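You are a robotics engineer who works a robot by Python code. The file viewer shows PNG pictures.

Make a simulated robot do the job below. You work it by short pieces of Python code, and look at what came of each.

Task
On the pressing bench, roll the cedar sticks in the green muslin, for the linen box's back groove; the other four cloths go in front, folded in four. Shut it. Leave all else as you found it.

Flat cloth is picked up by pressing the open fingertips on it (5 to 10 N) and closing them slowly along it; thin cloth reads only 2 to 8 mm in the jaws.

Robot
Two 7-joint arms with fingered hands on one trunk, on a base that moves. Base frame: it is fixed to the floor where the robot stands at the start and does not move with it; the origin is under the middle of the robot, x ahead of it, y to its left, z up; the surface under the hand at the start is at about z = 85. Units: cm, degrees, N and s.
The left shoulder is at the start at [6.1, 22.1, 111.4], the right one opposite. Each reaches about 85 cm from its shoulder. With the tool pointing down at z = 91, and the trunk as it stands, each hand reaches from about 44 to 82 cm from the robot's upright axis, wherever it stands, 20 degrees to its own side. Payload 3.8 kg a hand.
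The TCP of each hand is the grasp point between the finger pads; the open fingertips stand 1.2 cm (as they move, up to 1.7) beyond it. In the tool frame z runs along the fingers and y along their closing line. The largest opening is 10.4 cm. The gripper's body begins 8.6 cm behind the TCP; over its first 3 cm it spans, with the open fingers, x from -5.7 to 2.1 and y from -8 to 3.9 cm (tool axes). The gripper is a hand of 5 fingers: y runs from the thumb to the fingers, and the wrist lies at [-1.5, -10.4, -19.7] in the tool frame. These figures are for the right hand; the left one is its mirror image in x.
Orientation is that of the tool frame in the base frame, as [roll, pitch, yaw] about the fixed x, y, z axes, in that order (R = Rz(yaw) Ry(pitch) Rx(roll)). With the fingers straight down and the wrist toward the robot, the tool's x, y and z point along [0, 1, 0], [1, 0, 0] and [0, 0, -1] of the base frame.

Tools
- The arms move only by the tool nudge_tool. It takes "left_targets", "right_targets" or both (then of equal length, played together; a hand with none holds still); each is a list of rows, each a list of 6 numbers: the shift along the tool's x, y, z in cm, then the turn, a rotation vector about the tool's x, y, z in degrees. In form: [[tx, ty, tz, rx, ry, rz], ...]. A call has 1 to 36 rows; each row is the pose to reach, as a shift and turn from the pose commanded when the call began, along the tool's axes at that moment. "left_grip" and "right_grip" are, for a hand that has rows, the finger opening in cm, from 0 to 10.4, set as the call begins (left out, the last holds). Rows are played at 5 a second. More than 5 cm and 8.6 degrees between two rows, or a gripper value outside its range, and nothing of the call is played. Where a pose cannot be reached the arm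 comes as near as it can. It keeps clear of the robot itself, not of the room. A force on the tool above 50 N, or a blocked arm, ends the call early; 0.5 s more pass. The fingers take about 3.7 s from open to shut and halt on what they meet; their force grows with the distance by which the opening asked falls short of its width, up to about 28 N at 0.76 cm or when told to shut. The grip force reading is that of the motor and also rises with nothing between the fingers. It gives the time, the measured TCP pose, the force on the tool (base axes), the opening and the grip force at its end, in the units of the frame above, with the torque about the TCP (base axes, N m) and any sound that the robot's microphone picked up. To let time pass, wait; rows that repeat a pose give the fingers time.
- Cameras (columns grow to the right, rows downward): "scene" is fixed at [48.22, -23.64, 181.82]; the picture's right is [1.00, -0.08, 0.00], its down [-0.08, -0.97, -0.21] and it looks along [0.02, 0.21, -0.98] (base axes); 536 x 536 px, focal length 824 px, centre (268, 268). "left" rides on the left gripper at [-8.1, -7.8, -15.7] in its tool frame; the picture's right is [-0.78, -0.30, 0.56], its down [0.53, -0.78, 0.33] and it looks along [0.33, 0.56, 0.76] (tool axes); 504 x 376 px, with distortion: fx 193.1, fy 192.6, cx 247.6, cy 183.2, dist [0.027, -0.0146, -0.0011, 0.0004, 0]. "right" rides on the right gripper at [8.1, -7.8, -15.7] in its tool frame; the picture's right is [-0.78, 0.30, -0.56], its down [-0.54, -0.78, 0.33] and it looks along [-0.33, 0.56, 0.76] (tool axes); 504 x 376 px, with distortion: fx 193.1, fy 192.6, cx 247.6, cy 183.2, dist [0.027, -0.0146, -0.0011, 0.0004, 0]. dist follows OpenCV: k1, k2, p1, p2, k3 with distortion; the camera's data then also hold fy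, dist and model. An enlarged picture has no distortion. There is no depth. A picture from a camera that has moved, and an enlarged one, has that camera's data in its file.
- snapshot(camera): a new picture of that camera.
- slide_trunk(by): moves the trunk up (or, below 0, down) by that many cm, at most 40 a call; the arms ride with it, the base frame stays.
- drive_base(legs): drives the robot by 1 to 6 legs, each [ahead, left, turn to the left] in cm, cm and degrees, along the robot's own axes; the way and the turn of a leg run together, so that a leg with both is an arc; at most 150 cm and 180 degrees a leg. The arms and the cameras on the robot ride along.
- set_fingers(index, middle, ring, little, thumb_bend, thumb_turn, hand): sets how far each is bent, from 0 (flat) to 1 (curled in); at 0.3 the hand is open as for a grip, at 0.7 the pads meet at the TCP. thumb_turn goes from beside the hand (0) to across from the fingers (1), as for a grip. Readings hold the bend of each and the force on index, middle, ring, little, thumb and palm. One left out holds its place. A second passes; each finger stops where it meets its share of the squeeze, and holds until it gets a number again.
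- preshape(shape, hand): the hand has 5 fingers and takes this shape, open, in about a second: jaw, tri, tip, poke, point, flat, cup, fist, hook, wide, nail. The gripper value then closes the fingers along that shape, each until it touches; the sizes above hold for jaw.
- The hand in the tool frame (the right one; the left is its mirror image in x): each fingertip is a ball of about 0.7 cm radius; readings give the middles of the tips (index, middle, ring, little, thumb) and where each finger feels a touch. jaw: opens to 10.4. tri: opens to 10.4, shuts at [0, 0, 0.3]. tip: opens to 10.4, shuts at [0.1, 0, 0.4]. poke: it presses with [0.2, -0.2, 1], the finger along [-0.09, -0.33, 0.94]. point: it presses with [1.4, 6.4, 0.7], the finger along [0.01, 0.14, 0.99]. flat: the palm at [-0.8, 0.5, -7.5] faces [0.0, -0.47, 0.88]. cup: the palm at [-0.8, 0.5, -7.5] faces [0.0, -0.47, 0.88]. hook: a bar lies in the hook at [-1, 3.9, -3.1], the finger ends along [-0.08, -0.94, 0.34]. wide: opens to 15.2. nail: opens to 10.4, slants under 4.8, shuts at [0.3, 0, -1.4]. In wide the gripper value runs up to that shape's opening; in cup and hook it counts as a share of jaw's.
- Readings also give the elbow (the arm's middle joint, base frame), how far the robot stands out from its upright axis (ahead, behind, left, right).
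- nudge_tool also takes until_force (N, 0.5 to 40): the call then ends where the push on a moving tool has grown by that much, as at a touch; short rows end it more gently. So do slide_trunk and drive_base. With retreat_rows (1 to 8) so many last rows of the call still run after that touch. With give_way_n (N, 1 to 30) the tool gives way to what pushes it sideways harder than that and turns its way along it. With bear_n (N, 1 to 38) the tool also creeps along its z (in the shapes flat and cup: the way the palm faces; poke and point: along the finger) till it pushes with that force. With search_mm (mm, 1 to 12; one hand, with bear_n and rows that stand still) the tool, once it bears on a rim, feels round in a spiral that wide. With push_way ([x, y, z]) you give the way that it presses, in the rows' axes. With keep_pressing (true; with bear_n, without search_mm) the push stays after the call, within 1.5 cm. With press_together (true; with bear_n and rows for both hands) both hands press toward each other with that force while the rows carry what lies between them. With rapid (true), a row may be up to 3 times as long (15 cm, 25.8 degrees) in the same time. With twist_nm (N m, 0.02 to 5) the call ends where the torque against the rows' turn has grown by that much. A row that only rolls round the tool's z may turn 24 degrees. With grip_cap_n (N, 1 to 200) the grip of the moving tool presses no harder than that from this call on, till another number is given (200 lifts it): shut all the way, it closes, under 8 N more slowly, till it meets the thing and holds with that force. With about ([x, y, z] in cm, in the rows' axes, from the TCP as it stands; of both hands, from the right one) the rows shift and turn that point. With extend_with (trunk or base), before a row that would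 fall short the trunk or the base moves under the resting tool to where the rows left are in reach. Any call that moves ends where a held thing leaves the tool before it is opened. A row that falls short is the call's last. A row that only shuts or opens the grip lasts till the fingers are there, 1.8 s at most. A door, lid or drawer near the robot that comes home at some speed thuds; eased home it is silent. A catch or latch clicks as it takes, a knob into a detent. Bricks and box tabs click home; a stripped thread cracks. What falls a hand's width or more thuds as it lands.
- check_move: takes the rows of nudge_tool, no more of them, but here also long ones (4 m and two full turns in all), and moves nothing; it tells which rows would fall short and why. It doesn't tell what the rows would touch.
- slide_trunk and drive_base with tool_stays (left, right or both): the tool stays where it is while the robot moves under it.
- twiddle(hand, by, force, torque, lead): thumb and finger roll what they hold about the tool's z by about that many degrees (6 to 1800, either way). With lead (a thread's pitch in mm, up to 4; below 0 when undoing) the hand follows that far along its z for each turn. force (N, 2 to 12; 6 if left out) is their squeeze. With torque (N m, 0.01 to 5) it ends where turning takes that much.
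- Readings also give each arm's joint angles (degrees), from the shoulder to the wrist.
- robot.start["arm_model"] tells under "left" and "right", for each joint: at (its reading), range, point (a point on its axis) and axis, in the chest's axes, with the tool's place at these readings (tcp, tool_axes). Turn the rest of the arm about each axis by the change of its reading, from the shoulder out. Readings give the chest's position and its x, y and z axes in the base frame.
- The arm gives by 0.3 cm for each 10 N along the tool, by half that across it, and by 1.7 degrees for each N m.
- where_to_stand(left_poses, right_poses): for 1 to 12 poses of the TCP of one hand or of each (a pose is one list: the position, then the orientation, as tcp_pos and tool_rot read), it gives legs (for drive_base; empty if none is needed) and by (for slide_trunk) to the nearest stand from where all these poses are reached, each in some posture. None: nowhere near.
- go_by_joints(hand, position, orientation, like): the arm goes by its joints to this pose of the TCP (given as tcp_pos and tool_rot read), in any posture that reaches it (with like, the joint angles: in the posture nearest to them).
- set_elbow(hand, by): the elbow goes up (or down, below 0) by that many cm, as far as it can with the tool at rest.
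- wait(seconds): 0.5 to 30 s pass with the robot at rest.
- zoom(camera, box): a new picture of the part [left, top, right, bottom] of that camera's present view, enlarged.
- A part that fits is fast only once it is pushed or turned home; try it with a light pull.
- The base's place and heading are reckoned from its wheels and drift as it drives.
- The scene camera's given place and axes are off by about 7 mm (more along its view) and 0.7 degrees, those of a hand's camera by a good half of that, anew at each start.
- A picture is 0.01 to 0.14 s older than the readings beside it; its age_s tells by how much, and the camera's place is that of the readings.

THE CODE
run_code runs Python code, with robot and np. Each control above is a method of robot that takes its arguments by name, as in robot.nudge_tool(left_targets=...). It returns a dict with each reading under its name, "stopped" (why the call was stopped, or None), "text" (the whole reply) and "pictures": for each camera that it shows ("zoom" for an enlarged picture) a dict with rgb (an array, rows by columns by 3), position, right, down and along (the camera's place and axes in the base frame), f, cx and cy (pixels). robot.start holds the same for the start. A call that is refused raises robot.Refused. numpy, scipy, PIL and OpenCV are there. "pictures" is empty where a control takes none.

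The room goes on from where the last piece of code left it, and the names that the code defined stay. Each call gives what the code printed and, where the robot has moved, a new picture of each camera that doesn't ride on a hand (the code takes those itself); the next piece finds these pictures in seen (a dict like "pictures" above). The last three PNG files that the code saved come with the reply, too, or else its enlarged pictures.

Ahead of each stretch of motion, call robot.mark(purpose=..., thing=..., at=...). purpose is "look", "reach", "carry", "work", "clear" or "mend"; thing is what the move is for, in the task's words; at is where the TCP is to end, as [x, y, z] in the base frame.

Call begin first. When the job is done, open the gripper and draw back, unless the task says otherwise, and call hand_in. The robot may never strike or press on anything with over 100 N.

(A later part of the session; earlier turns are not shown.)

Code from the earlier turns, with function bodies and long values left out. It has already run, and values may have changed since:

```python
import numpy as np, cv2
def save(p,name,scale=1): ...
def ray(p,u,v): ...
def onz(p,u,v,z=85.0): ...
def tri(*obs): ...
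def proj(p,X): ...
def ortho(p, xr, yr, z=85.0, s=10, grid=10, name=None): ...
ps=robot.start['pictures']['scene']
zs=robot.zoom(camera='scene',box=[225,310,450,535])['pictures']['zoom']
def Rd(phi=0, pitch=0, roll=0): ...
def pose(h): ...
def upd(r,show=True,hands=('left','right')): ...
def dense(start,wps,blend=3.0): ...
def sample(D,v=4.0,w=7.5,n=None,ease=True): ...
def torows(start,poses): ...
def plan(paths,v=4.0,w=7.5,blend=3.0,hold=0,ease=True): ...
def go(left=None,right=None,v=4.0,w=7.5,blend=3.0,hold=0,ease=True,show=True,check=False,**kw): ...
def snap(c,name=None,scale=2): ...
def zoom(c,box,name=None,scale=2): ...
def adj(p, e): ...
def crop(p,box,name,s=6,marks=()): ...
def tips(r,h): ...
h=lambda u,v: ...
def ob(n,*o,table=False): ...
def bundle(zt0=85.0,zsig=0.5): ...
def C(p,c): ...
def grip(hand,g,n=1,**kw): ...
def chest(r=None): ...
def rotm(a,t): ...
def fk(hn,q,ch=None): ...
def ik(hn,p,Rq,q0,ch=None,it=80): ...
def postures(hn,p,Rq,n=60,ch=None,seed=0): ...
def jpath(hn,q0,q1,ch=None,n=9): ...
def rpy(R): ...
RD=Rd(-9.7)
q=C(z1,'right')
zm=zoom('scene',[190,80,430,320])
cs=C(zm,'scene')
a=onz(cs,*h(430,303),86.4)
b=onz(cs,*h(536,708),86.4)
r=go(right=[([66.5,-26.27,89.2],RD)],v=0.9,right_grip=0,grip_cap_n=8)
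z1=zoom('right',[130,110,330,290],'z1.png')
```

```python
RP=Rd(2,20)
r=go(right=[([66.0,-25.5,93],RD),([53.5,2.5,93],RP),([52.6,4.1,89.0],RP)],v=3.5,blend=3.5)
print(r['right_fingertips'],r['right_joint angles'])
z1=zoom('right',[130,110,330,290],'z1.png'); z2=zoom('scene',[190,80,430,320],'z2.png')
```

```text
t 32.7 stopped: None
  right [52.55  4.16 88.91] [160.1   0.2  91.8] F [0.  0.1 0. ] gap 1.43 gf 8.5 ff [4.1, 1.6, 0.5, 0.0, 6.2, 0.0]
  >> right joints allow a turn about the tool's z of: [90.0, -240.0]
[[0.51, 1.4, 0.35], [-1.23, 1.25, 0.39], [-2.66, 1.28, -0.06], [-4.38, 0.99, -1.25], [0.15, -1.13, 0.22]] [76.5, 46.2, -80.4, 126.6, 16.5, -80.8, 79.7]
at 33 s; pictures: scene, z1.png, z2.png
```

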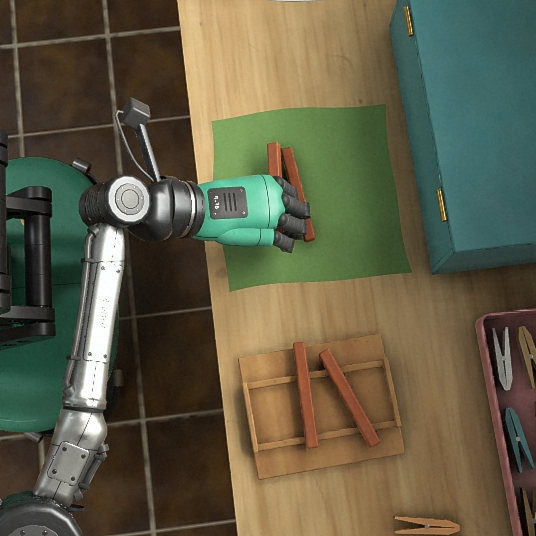

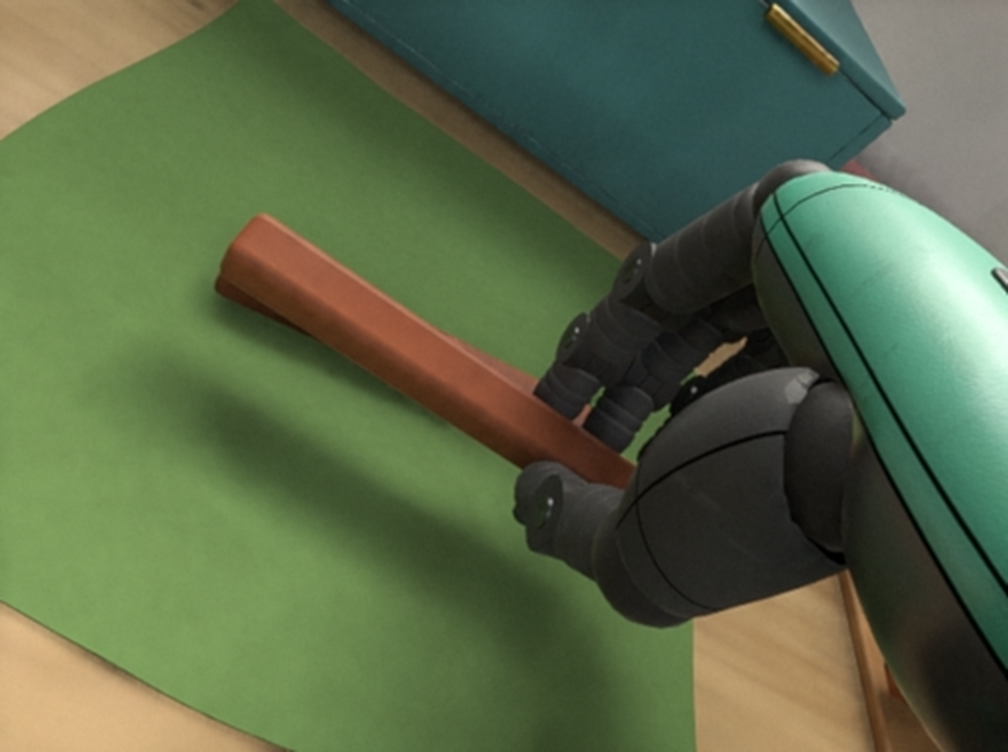

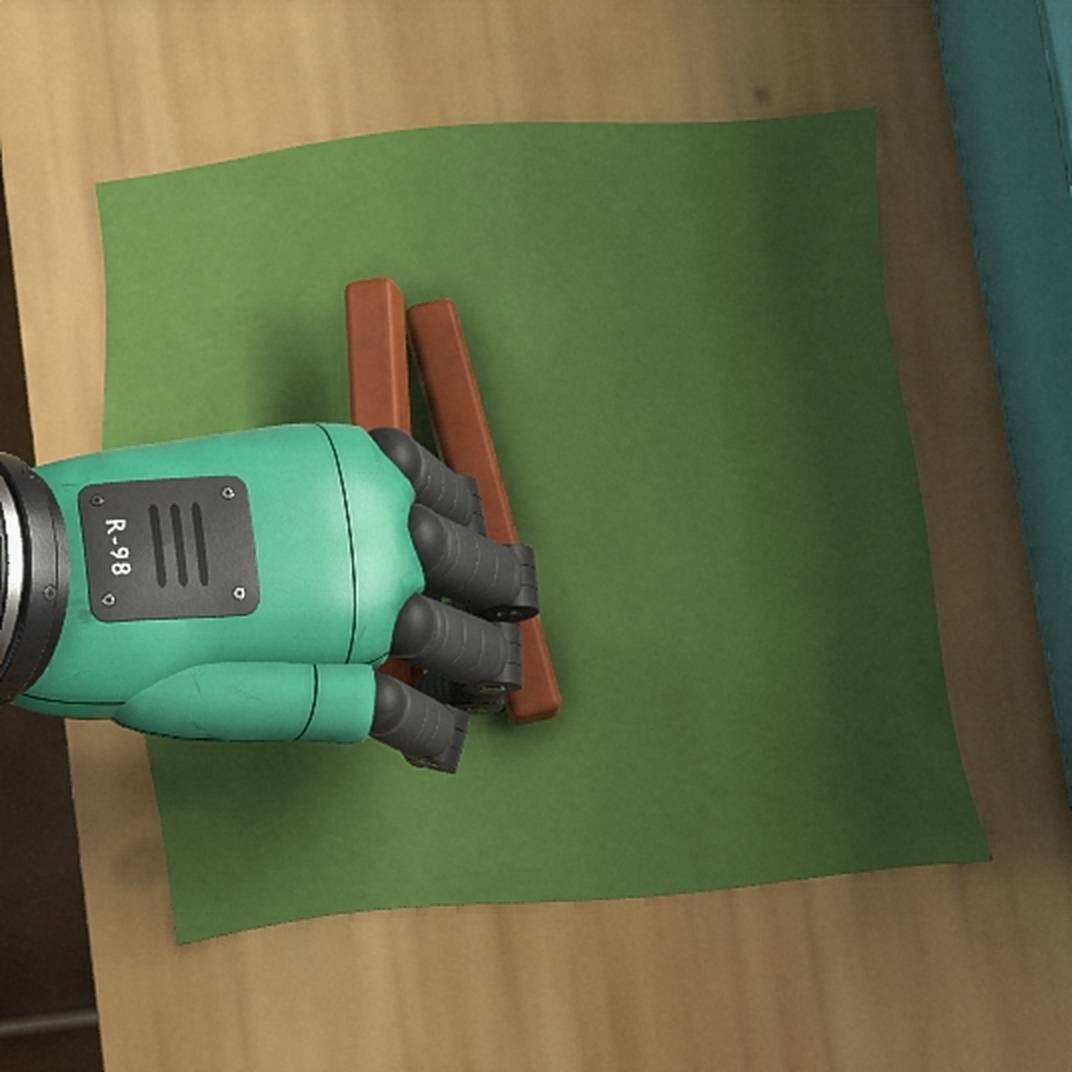

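```python
P,Q=pose('right')
X,_=tri((C(z2,'scene'),*h(366,285)),(C(z1,'right'),*h(247,234))); print(X,_,Q.inv().apply(X-P))
a=onz(C(z2,'scene'),*h(366,285),X[2]); b=onz(C(z2,'scene'),*h(372,422),X[2]); print(a,b,np.degrees(np.arctan2(-(a-b)[0],(a-b)[1])))
print('muslin FL',tri((C(z2,'scene'),*h(875,108)),(C(z1,'right'),*h(256,-12))), 'hinge',tri((C(ps,'scene'),444,220),(C(z1,'right'),*h(833,68))),'lid corner',tri((C(ps,'scene'),453,252),(C(z1,'right'),*h(903,112))))
```

```text
[52.85 12.62 88.95] [0.17, 0.17] [8.45 0.56 0.13]
[52.8  12.44 88.95] [52.65  8.6  88.95] -2.2684435932745433
muslin FL (array([67.63, 18.02, 85.48]), [0.03, 0.03]) hinge (array([70.27, -0.28, 96.23]), [0.16, 0.16]) lid corner (array([70.71, -3.92, 96.72]), [0.25, 0.25])
at 33 s; pictures: none, as the robot has not moved
```

```python
RP=Rd(4,20)
r=go(right=[([52.7,4.3,87.45],RP),([54.4,4.35,87.4],RP)],v=0.5,blend=0.5)
z2=zoom('scene',[190,80,430,320],'z2.png'); z1=zoom('right',[130,110,330,290],'z1.png')
```

```text
t 34.8 stopped: None
  right [54.47  4.37 87.36] [159.8   0.   94. ] F [-0.1 -0.2  0. ] gap 1.4 gf 8.3 ff [4.2, 1.9, 0.5, 0.1, 6.6, 0.0]
  >> right joints allow a turn about the tool's z of: [100.0, -240.0]
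at 35 s; pictures: scene, z2.png, z1.png
```

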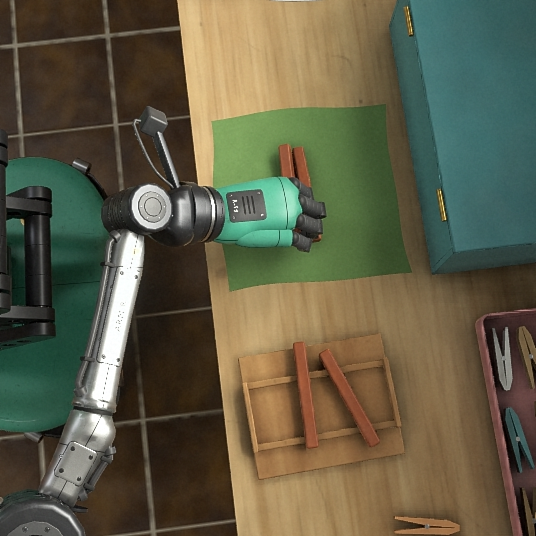

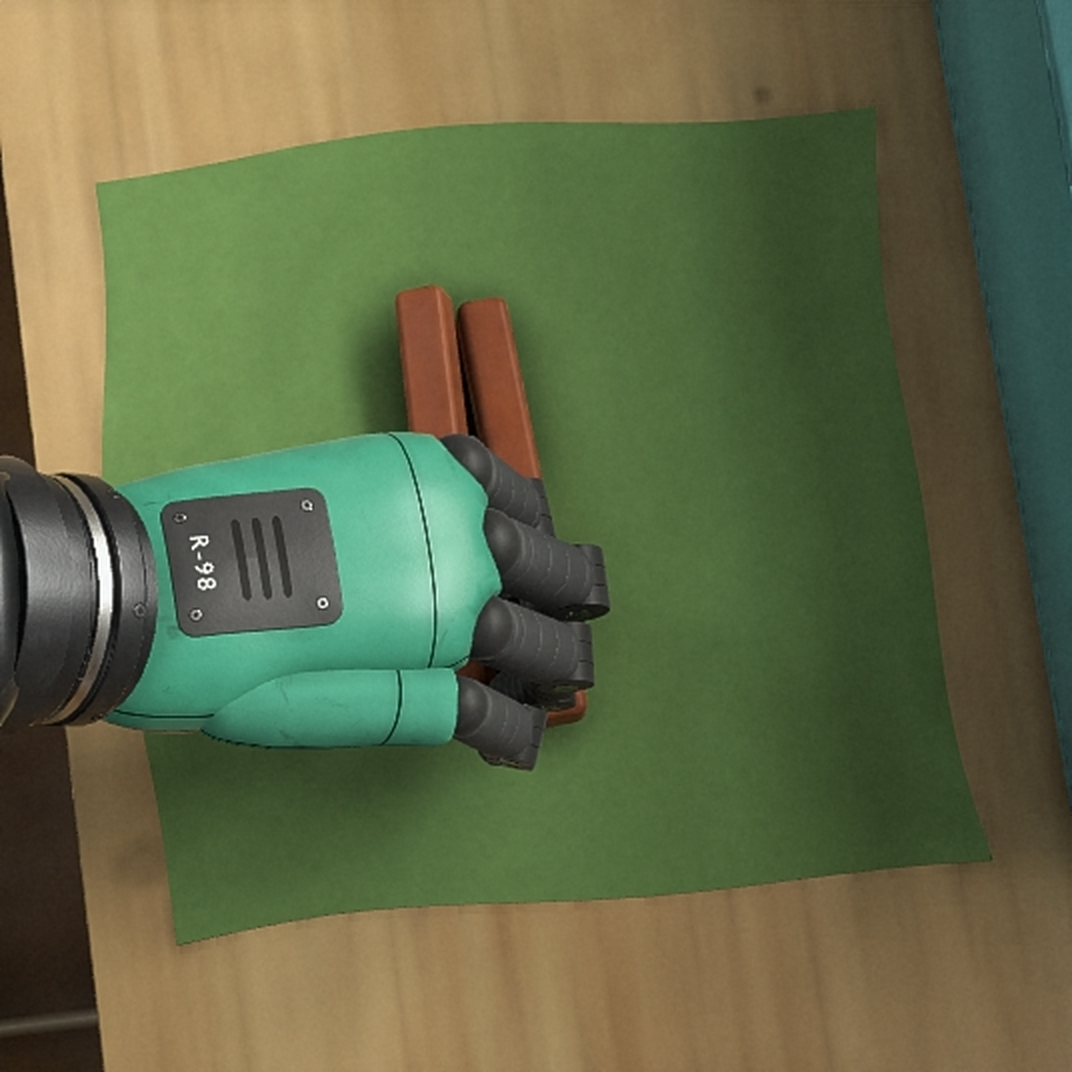

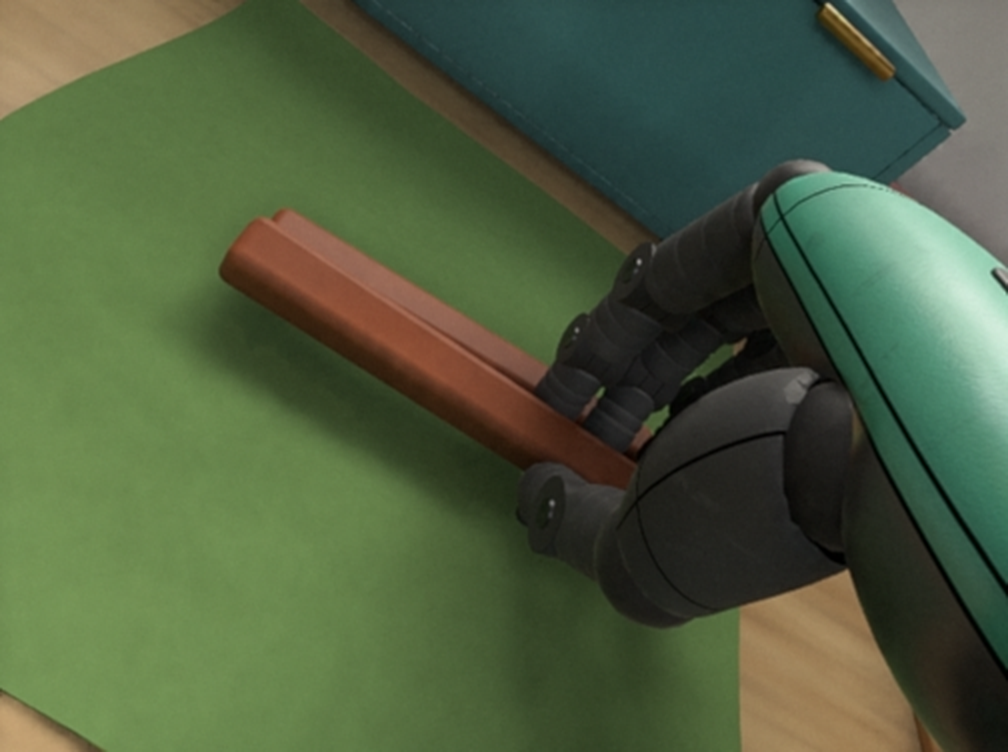

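```python
robot.mark(purpose='clear',thing='second cedar stick',at=[54.4,4.35,92])
r=go(right=[([54.45,4.35,87.6],RP)],v=0.3,ease=False,hold=1,right_grip=2.6)
robot.mark(purpose='reach',thing='last two cedar sticks',at=[56.4,-16.5,87.3])
RB=Rd(8)
r=go(right=[([54.0,4.35,92.5],RP),([56.6,-16.0,93],RB)],v=2.6,blend=3.0,right_grip=7.6)
print(r['right_fingertips'])
z2=zoom('scene',[190,80,430,320],'z2.png'); z1=zoom('right',[130,110,330,290],'z1.png')
```

```text
t 35.8 stopped: None
  right [54.48  4.27 87.61] [159.8   0.   94. ] F [ 0.1 -0.3  0. ] gap 1.76 gf 0.2 ff [0.1, 0.0, 0.0, 0.1, 0.0, 0.1]
  >> right joints allow a turn about the tool's z of: [100.0, -240.0]
t 38.6 stopped: None
  right [ 56.69 -16.01  92.99] [179.9  -0.2  98.4] F [ 0.1 -0.2 -0.1] gap 7.67 gf 0.0 ff [0.0, 0.0, 0.0, 0.0, 0.0, 0.0]
  >> right joints allow a turn about the tool's z of: [170.0, -130.0]
[[0.55, 4.52, 0.4], [-1.17, 4.48, 0.44], [-2.77, 4.57, -0.12], [-4.12, 4.25, -1.26], [0.06, -4.63, 0.17]]
at 39 s; pictures: scene, z2.png, z1.png
```

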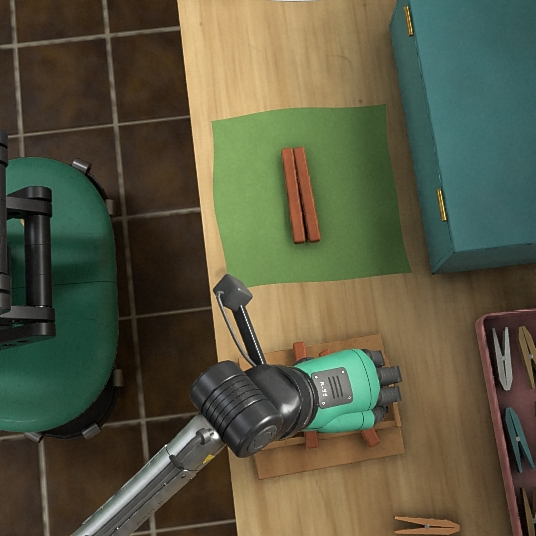

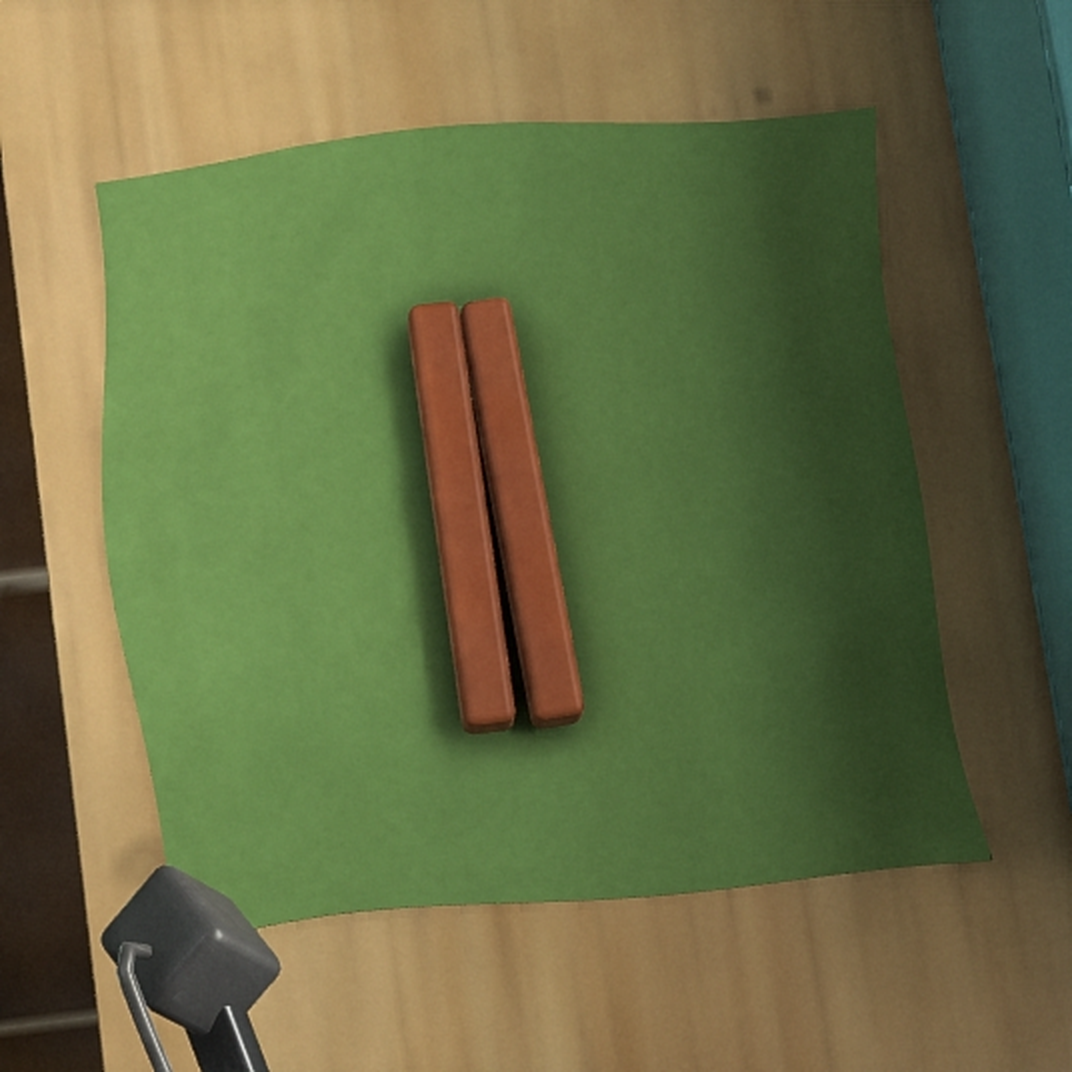

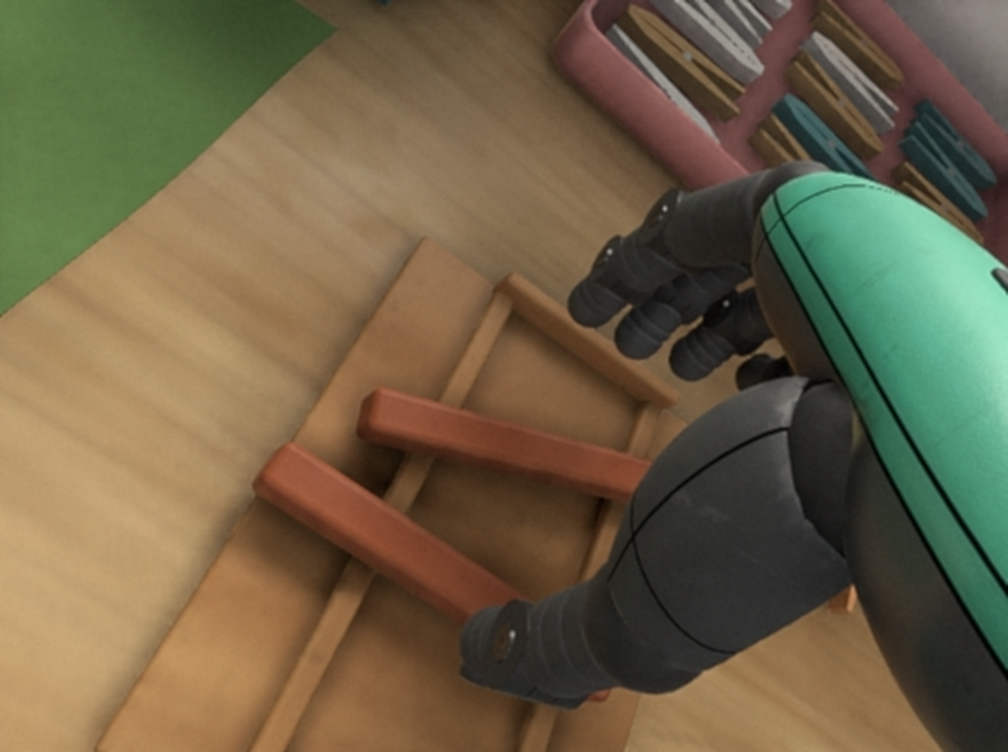

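```python
q=C(z1,'right'); cs=C(zs,'scene')
print(tri((q,*h(274,466)),(cs,*h(353,155))),tri((q,*h(371,405)),(cs,*h(473,200))),tri((q,*h(425,237)),(cs,*h(740,113))))
cs=C(z2,'scene'); ends=[onz(cs,*h(*uv),86.8) for uv in [(433,305),(487,300),(489,719),(556,713)]]; print(ends,np.mean(ends,0))
r=go(right=[([56.7,-17.1,87.45],RB)],v=1.8)
z1=zoom('right',[130,110,330,290],'z1.png')
```

```text
(array([ 54.05, -11.28,  87.66]), [0.05, 0.05]) (array([ 56.9 , -12.47,  87.59]), [0.17, 0.17]) (array([ 63.71, -10.73,  85.86]), [0.06, 0.06])
[array([54.68, 12.57, 86.8 ]), array([56.16, 12.6 , 86.8 ]), array([55.18,  0.85, 86.8 ]), array([56.97,  0.88, 86.8 ])] [55.75  6.72 86.8 ]
t 40.0 stopped: None
  right [ 56.66 -17.11  87.39] [-179.6   -0.3   97.8] F [ 0.1  0.  -0.4] gap 7.67 gf 0.1 ff [0.0, 0.0, 0.1, 0.0, 0.0, 0.0]
  >> right joints allow a turn about the tool's z of: [160.0, -170.0]
at 40 s; pictures: scene, z1.png
```

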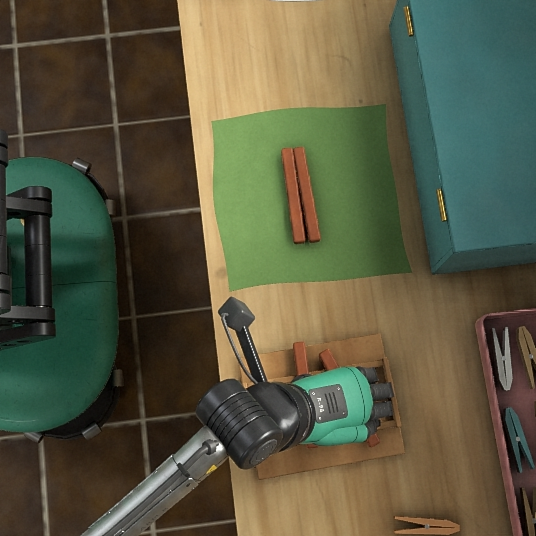

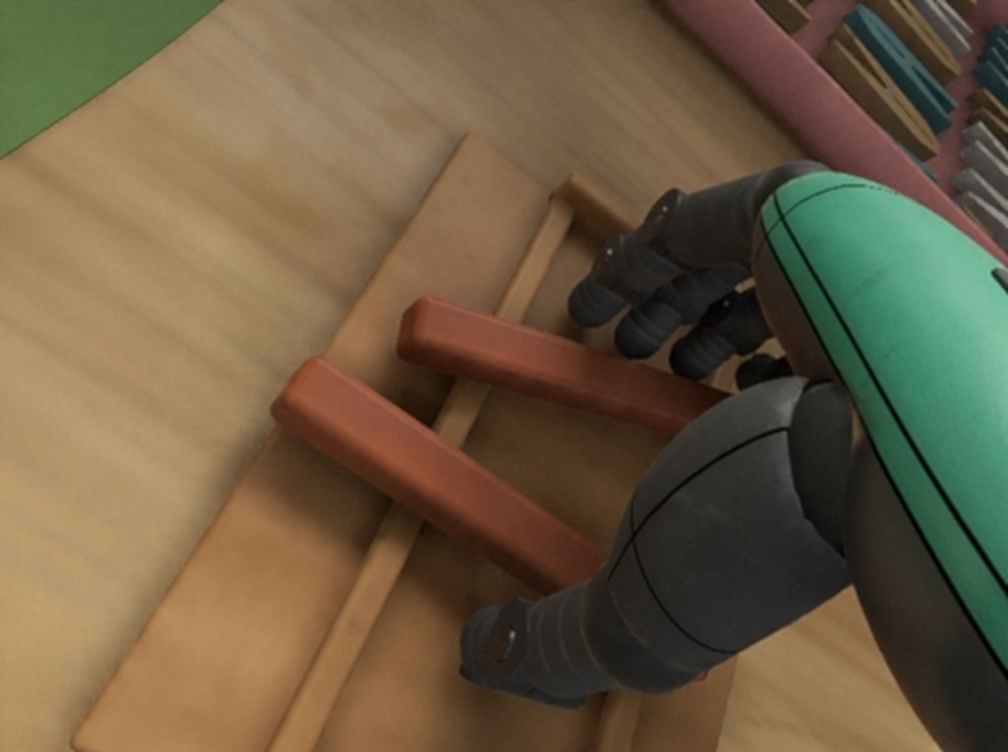

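```python
r=grip('right',0,n=14,grip_cap_n=9)
print(r['right_fingertips'])
z1=zoom('right',[130,110,330,290],'z1.png')
```

```text
t 47.7 stopped: None
  right [ 56.65 -17.09  87.39] [-179.6   -0.3   97.9] F [ 0.3 -0.1  0. ] gap 2.24 gf 8.6 ff [4.9, 2.9, 1.4, 0.0, 9.3, 0.0]
  >> right joints allow a turn about the tool's z of: [160.0, -170.0]
[[0.53, 1.55, 0.38], [-1.0, 1.5, 0.42], [-2.67, 1.42, -0.01], [-4.26, 4.38, -1.22], [-0.03, -2.33, 0.29]]
at 48 s; pictures: scene, z1.png
```

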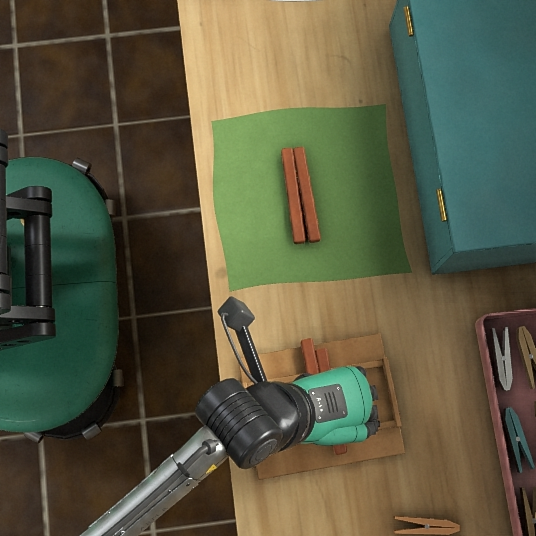

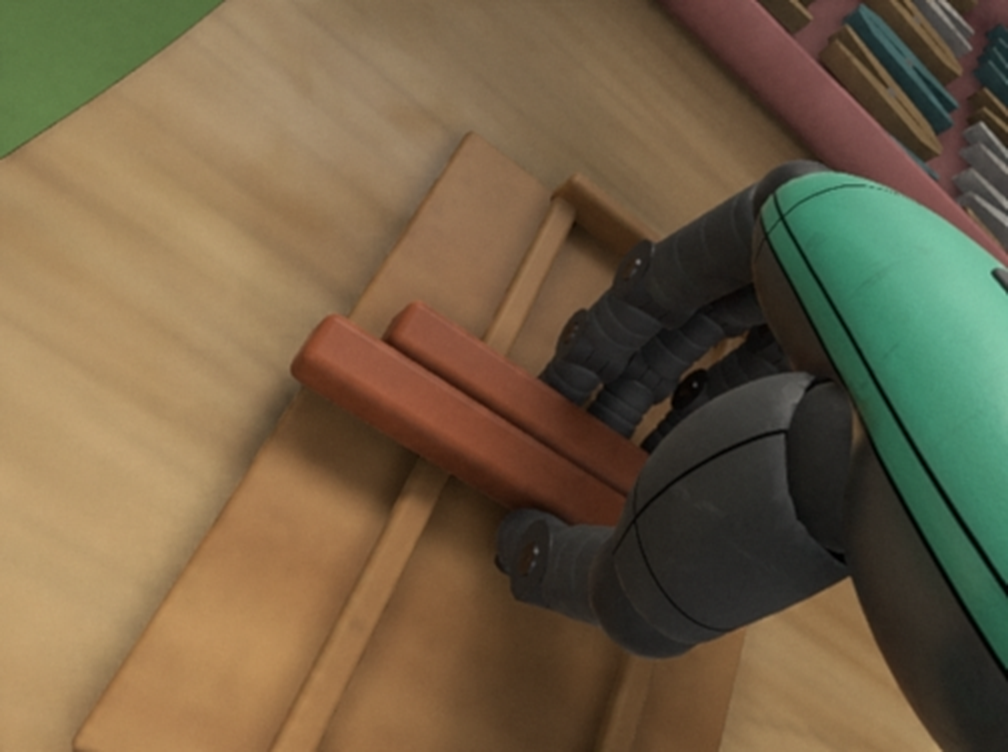

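```python
RP=Rd(4.5)
robot.mark(purpose='carry',thing='last two cedar sticks',at=[56.2,7.2,87.8])
r=go(right=[([56.65,-17.0,92],RB),([56.2,6.5,92],RP),([56.2,7.2,89.0],RP)],v=3.0,blend=3.0)
print(r['right_fingertips'])
z2=zoom('scene',[190,80,430,320],'z2.png'); z1=zoom('right',[130,110,330,290],'z1.png')
```

```text
t 51.4 stopped: None
  right [56.19  7.27 88.87] [179.7   0.4  94.6] F [ 0.1  0.1 -0.5] gap 2.21 gf 8.6 ff [5.3, 2.9, 1.2, 0.0, 9.1, 0.1]
  >> right joints allow a turn about the tool's z of: [130.0, -150.0]
[[0.53, 1.55, 0.38], [-1.16, 1.5, 0.44], [-2.67, 1.44, -0.1], [-4.26, 4.38, -1.22], [0.06, -2.37, 0.29]]
at 53 s; pictures: scene, z2.png, z1.png
```

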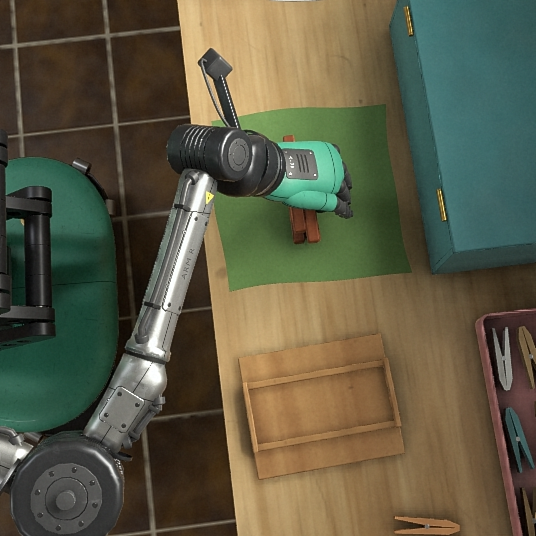

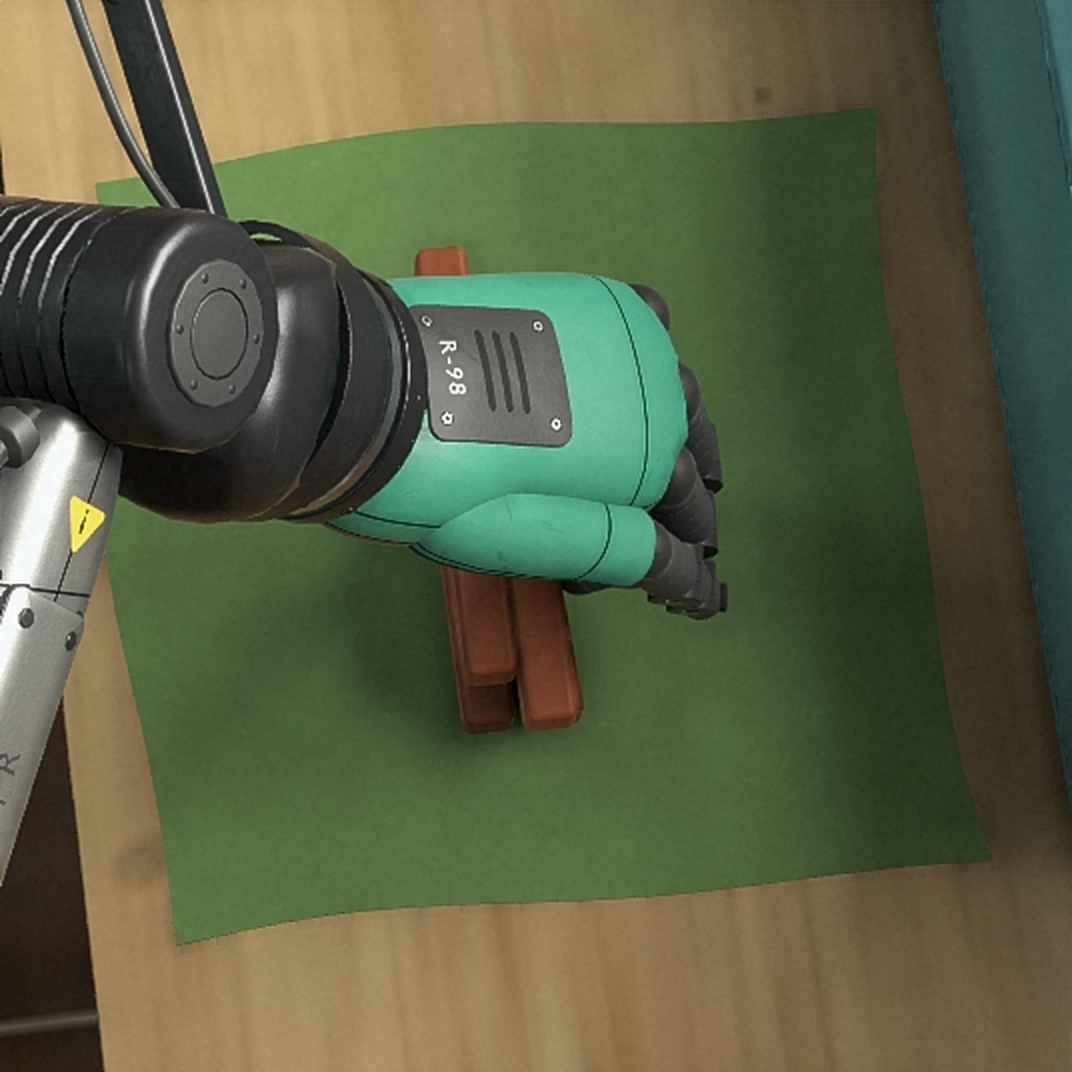

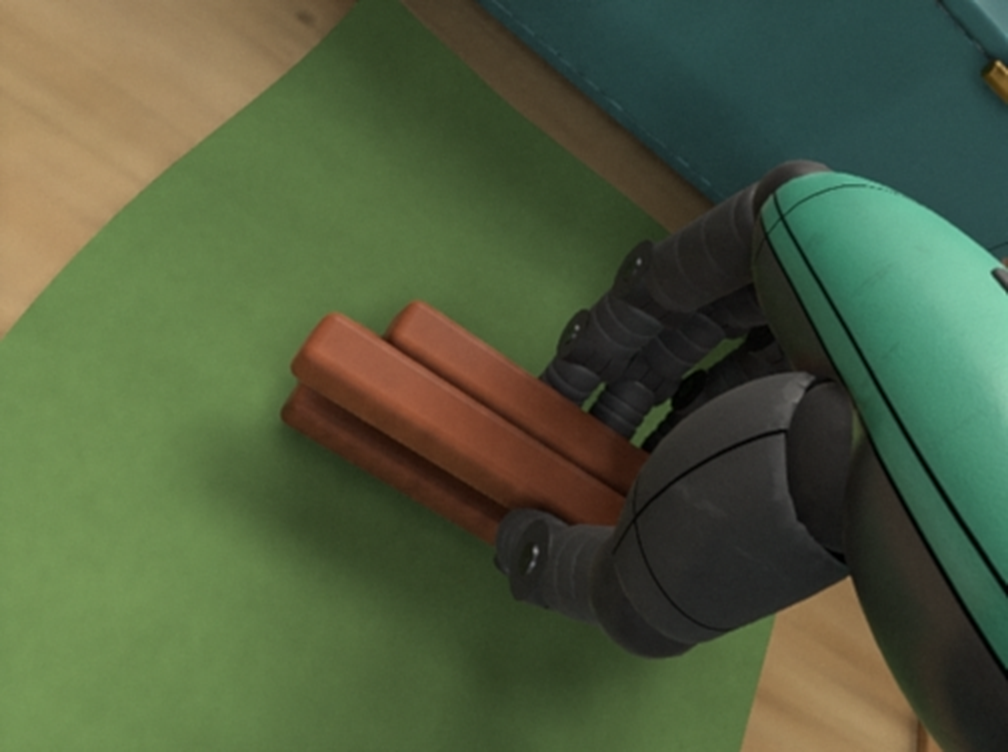

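```python
RP=Rd(4.2)
r=go(right=[([56.35,7.15,87.5],RP)],v=0.25,ease=False,until_force=1.2)
robot.mark(purpose='clear',thing='cedar sticks',at=[56.35,7.15,93])
r=grip('right',4.0)
print(r['right_fingertips'])
z1=zoom('right',[130,110,330,290],'z1.png')
```

```text
t 56.2 stopped: None
  right [56.34  7.12 87.57] [-179.9   -0.2   94.1] F [0.1 0.  0.5] gap 2.3 gf 9.3 ff [4.9, 2.6, 1.3, 0.0, 8.9, 0.0]
  >> right joints allow a turn about the tool's z of: [130.0, -150.0]
t 57.9 stopped: None
  right [56.36  7.12 87.52] [-179.8   -0.1   94.1] F [ 0.2 -0.1  0. ] gap 3.98 gf 0.0 ff [0.0, 0.0, 0.0, 0.0, 0.1, 0.0]
  >> right joints allow a turn about the tool's z of: [130.0, -150.0]
[[0.57, 2.67, 0.44], [-1.13, 2.72, 0.46], [-2.74, 2.69, -0.01], [-4.16, 4.28, -1.38], [-0.03, -2.79, 0.32]]
at 58 s; pictures: scene, z1.png
```

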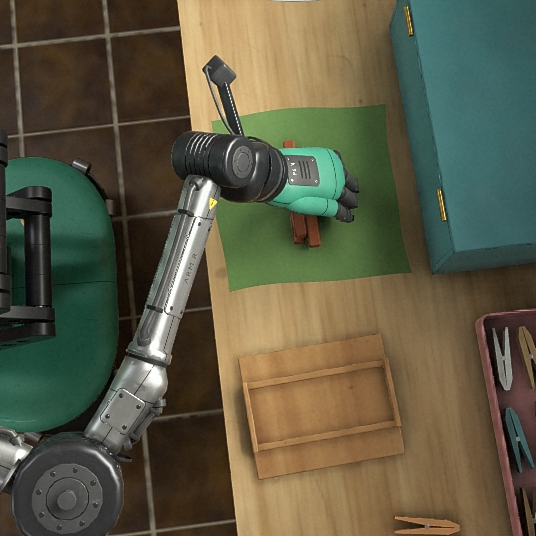

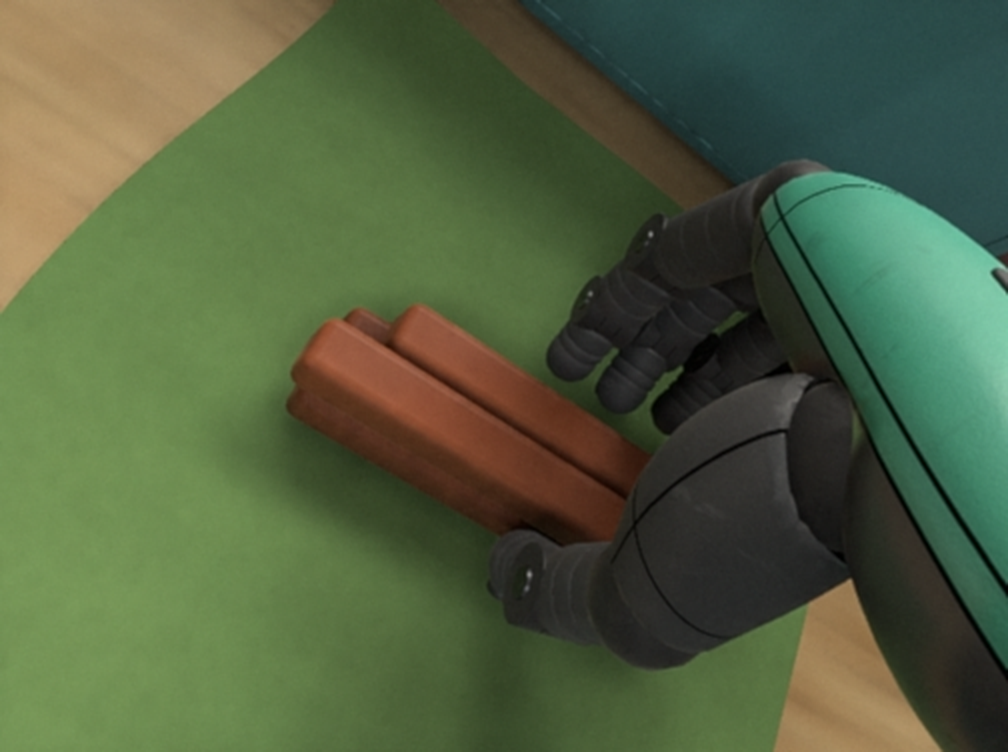

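```python
cs=C(zm,'scene')
print('near edge',[onz(cs,*h(*uv),85.3) for uv in [(96,183),(105,290),(103,450),(115,610),(150,770),(168,870),(176,945)]])
print('bench edge',[onz(cs,*h(*uv),85.15) for uv in [(0,145),(50,600),(104,1070)]])
print('far edge',[onz(cs,*h(*uv),85.3) for uv in [(875,108),(880,260),(905,400),(932,580),(950,730),(991,859)]])
RR=Rd(22); RL=Rd(-18)
robot.mark(purpose='reach',thing='near edge of the green muslin',at=[48.5,-0.6,86.4])
wl=[([47.8,16,93],RL),([47.8,14.4,89.5],RL)]; wr=[([56.36,7.1,92.5],Rd(5)),([48.5,-0.6,92],RR),([48.5,-0.6,89.5],RR)]
go(left=wl,right=wr,v=3.2,check=True)
```

```text
near edge [array([45.73, 17.42, 85.3 ]), array([45.78, 14.25, 85.3 ]), array([45.42,  9.61, 85.3 ]), array([45.45,  5.04, 85.3 ]), array([46.09,  0.51, 85.3 ]), array([46.38, -2.26, 85.3 ]), array([46.45, -4.31, 85.3 ])]
bench edge [array([43.13, 18.81, 85.15]), array([43.7 ,  5.5 , 85.15]), array([44.33, -7.49, 85.15])]
far edge [array([67.67, 18.06, 85.3 ]), array([67.3 , 13.54, 85.3 ]), array([67.53,  9.41, 85.3 ]), array([67.68,  4.22, 85.3 ]), array([67.68, -0.02, 85.3 ]), array([68.36, -3.64, 85.3 ])]
16 rows: every row is in reach
left fingertips at the last pose, as now bent (base frame): [[53.1, 12.0, 89.2], [53.7, 13.6, 89.1], [54.3, 15.2, 89.5], [54.5, 16.7, 91.4], [42.1, 16.2, 89.3]]
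right fingertips at the last pose, as now bent (base frame): [[50.7, 1.0, 89.1], [51.4, -0.6, 89.1], [52.0, -2.1, 89.5], [54.0, -2.9, 90.8], [45.9, -1.6, 89.2]]
at 58 s; pictures: scene
```

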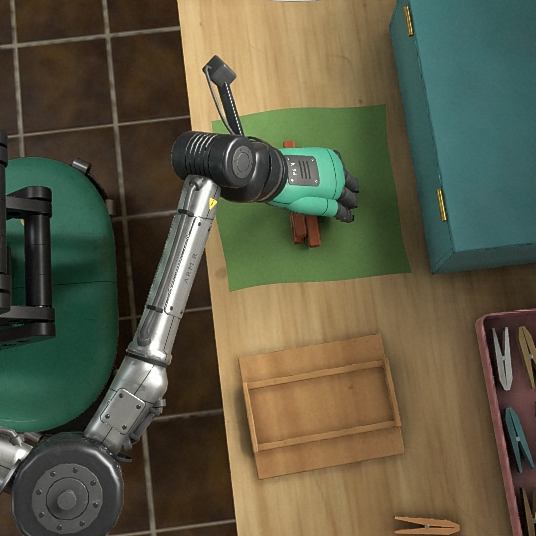

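```python
r=go(left=wl,right=wr,v=3.2,left_grip=2.6,right_grip=2.6,grip_cap_n=200)
print(r['left_fingertips'],r['right_fingertips'],r['left_joint angles'],r['right_joint angles'])
z2=zoom('scene',[130,40,450,360],'z2.png'); z1=zoom('right',[130,110,330,290],'z1.png'); z3=zoom('left',[165,110,365,290],'z3.png')
```

```text
t 61.6 stopped: None
  left [47.73 14.44 89.52] [-179.9   -0.3   71.9] F [ 0.3 -0.5  0. ] gap 2.6 gf 0.0 ff [0.0, 0.0, 0.1, 0.0, 0.1, 0.1]
  right [48.47 -0.59 89.49] [180.    0.  111.9] F [0.3 0.1 0. ] gap 2.58 gf 0.1 ff [0.0, 0.0, 0.0, 0.0, 0.0, 0.1]
  >> left joints allow a turn about the tool's z of: [210.0, -120.0]
  >> right joints allow a turn about the tool's z of: [130.0, -210.0]
[[-0.66, 2.02, 0.43], [1.07, 2.05, 0.42], [2.66, 2.02, 0.0], [4.28, 2.39, -1.17], [-0.07, -2.06, 0.26]] [[0.59, 1.98, 0.45], [-1.14, 2.0, 0.44], [-2.71, 2.08, -0.03], [-4.29, 2.28, -1.19], [-0.01, -2.16, 0.37]] [120.1, 37.5, -113.3, 121.8, 59.9, -59.6, 77.6] [82.1, 59.8, -74.5, 126.1, 56.3, -68.3, 46.8]
at 62 s; pictures: scene, z2.png, z1.png, z3.png
```

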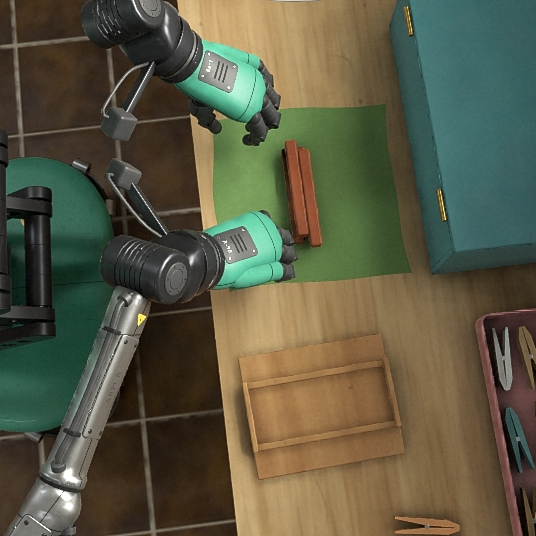

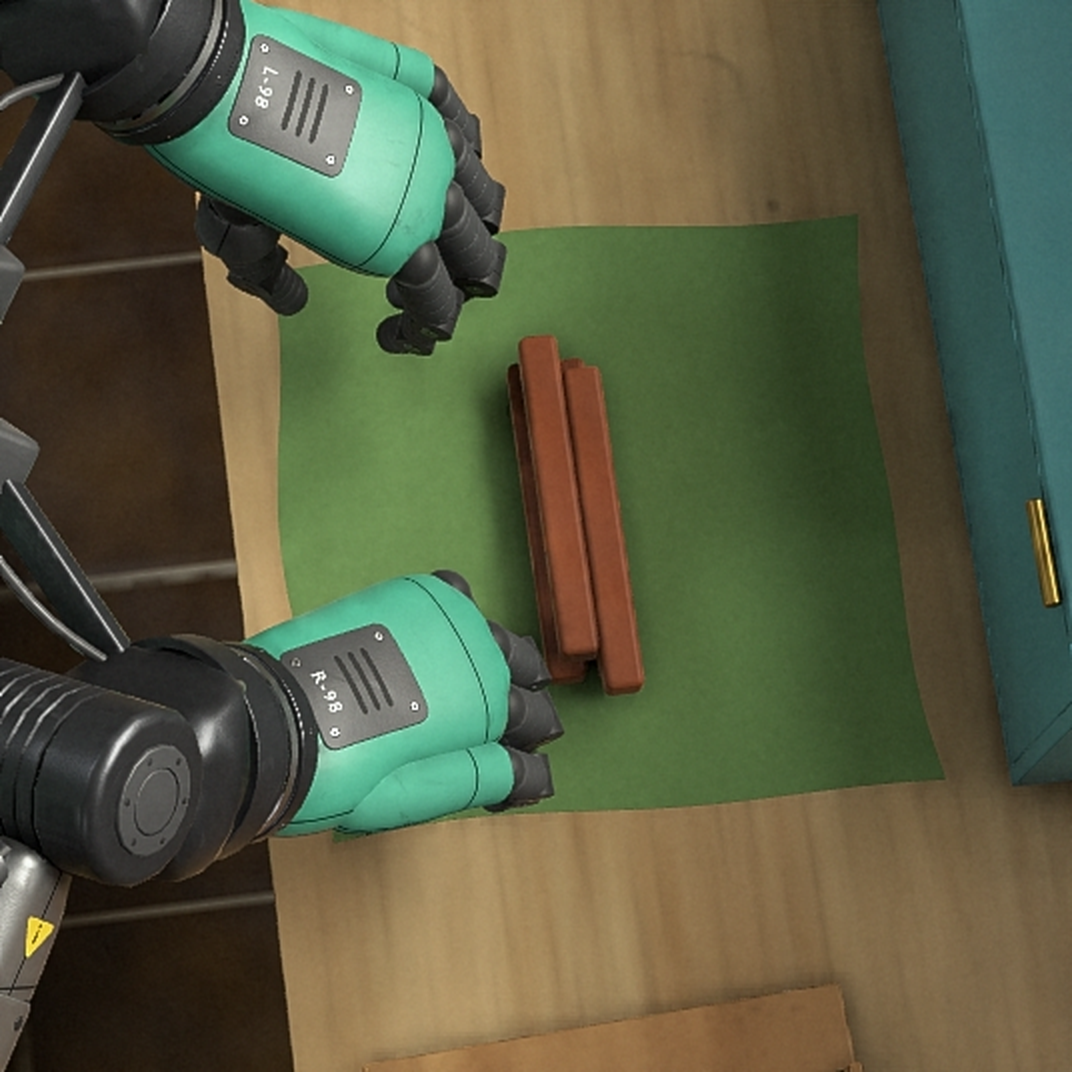

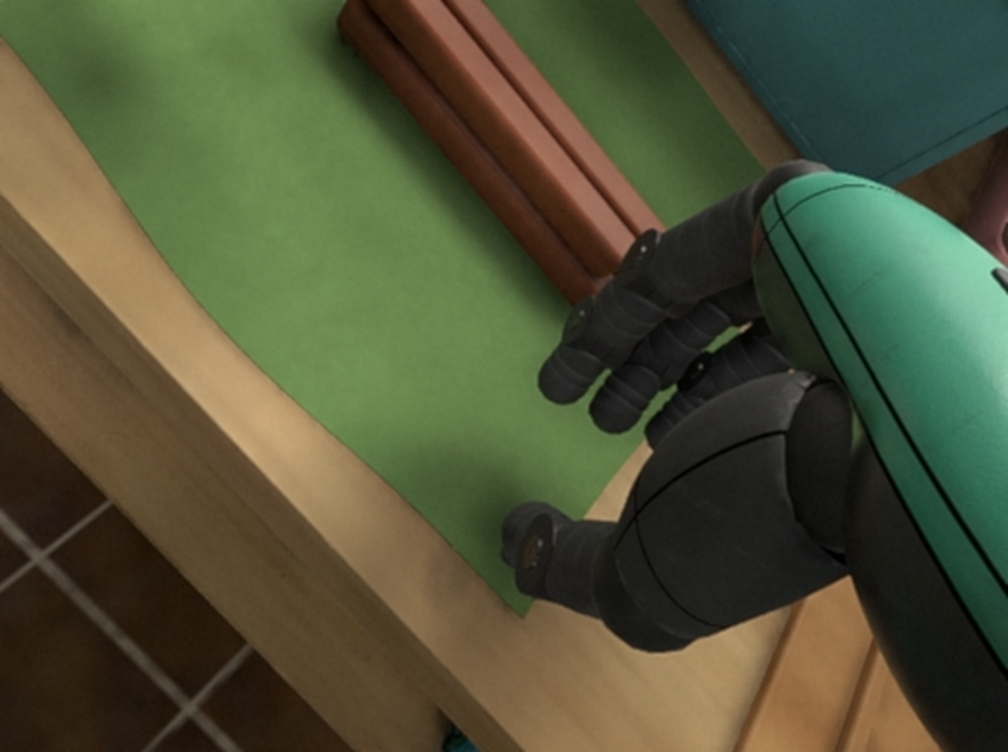

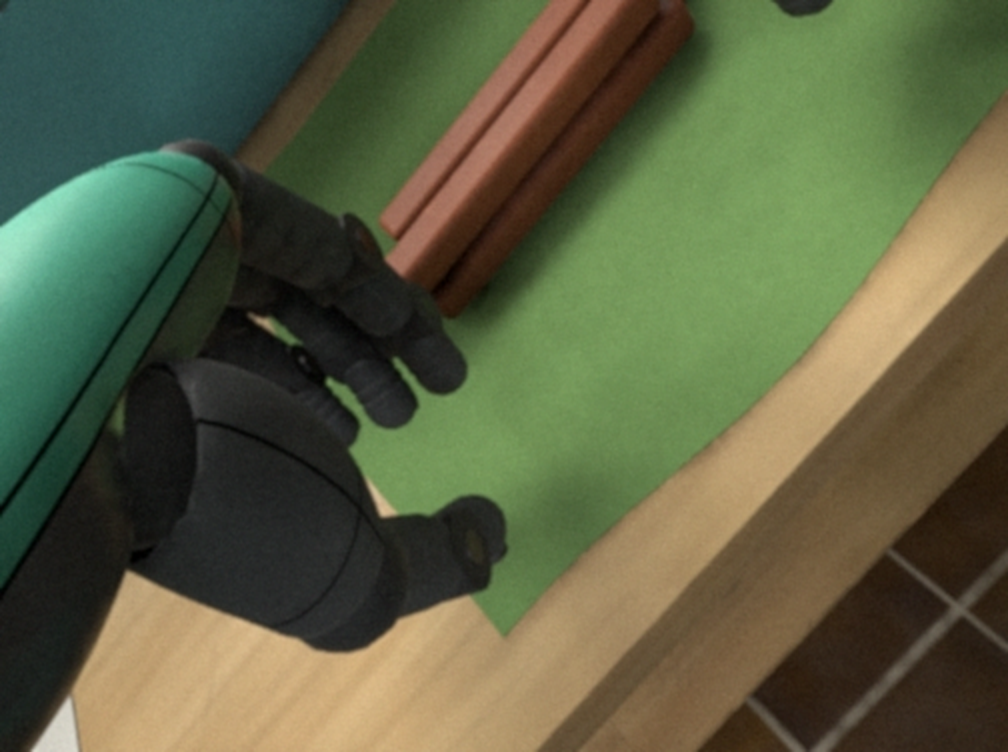

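```python
ql=C(z3,'left'); qr=C(z1,'right'); cs=C(z2,'scene')
print('NL',onz(ql,*h(506,637),85.3),onz(ql,*h(620,520),85.3),tri((ql,*h(506,637)),(C(zm,'scene'),*h(96,183))))
print('NR',onz(qr,*h(524,617),85.3),onz(qr,*h(440,535),85.3),tri((qr,*h(524,617)),(C(zm,'scene'),*h(176,945))))
print(tips(r,'left'),np.array(proj(cs,tips(r,'left'))).T*2)
print(tips(r,'right'))
```

```text
NL [45.13 17.54 85.3 ] [45.13 13.2  85.3 ] (array([45.7 , 18.14, 83.74]), [0.05, 0.05])
NR [46.91 -3.98 85.3 ] [46.56 -0.73 85.3 ] (array([46.68, -4.14, 85.28]), [0.28, 0.28])
[[49.44 13.19 89.08]
 [50.01 14.82 89.1 ]
 [50.48 16.34 89.53]
 [51.33 17.76 90.71]
 [45.75 15.01 89.26]] [[379.9  333.2 ]
 [392.39 288.84]
 [402.16 243.39]
 [423.1  190.81]
 [272.31 290.27]]
[[50.09  0.7  89.04]
 [50.75 -0.9  89.05]
 [51.41 -2.33 89.52]
 [52.19 -3.72 90.68]
 [46.47 -1.4  89.12]]
at 62 s; pictures: none, as the robot has not moved
```

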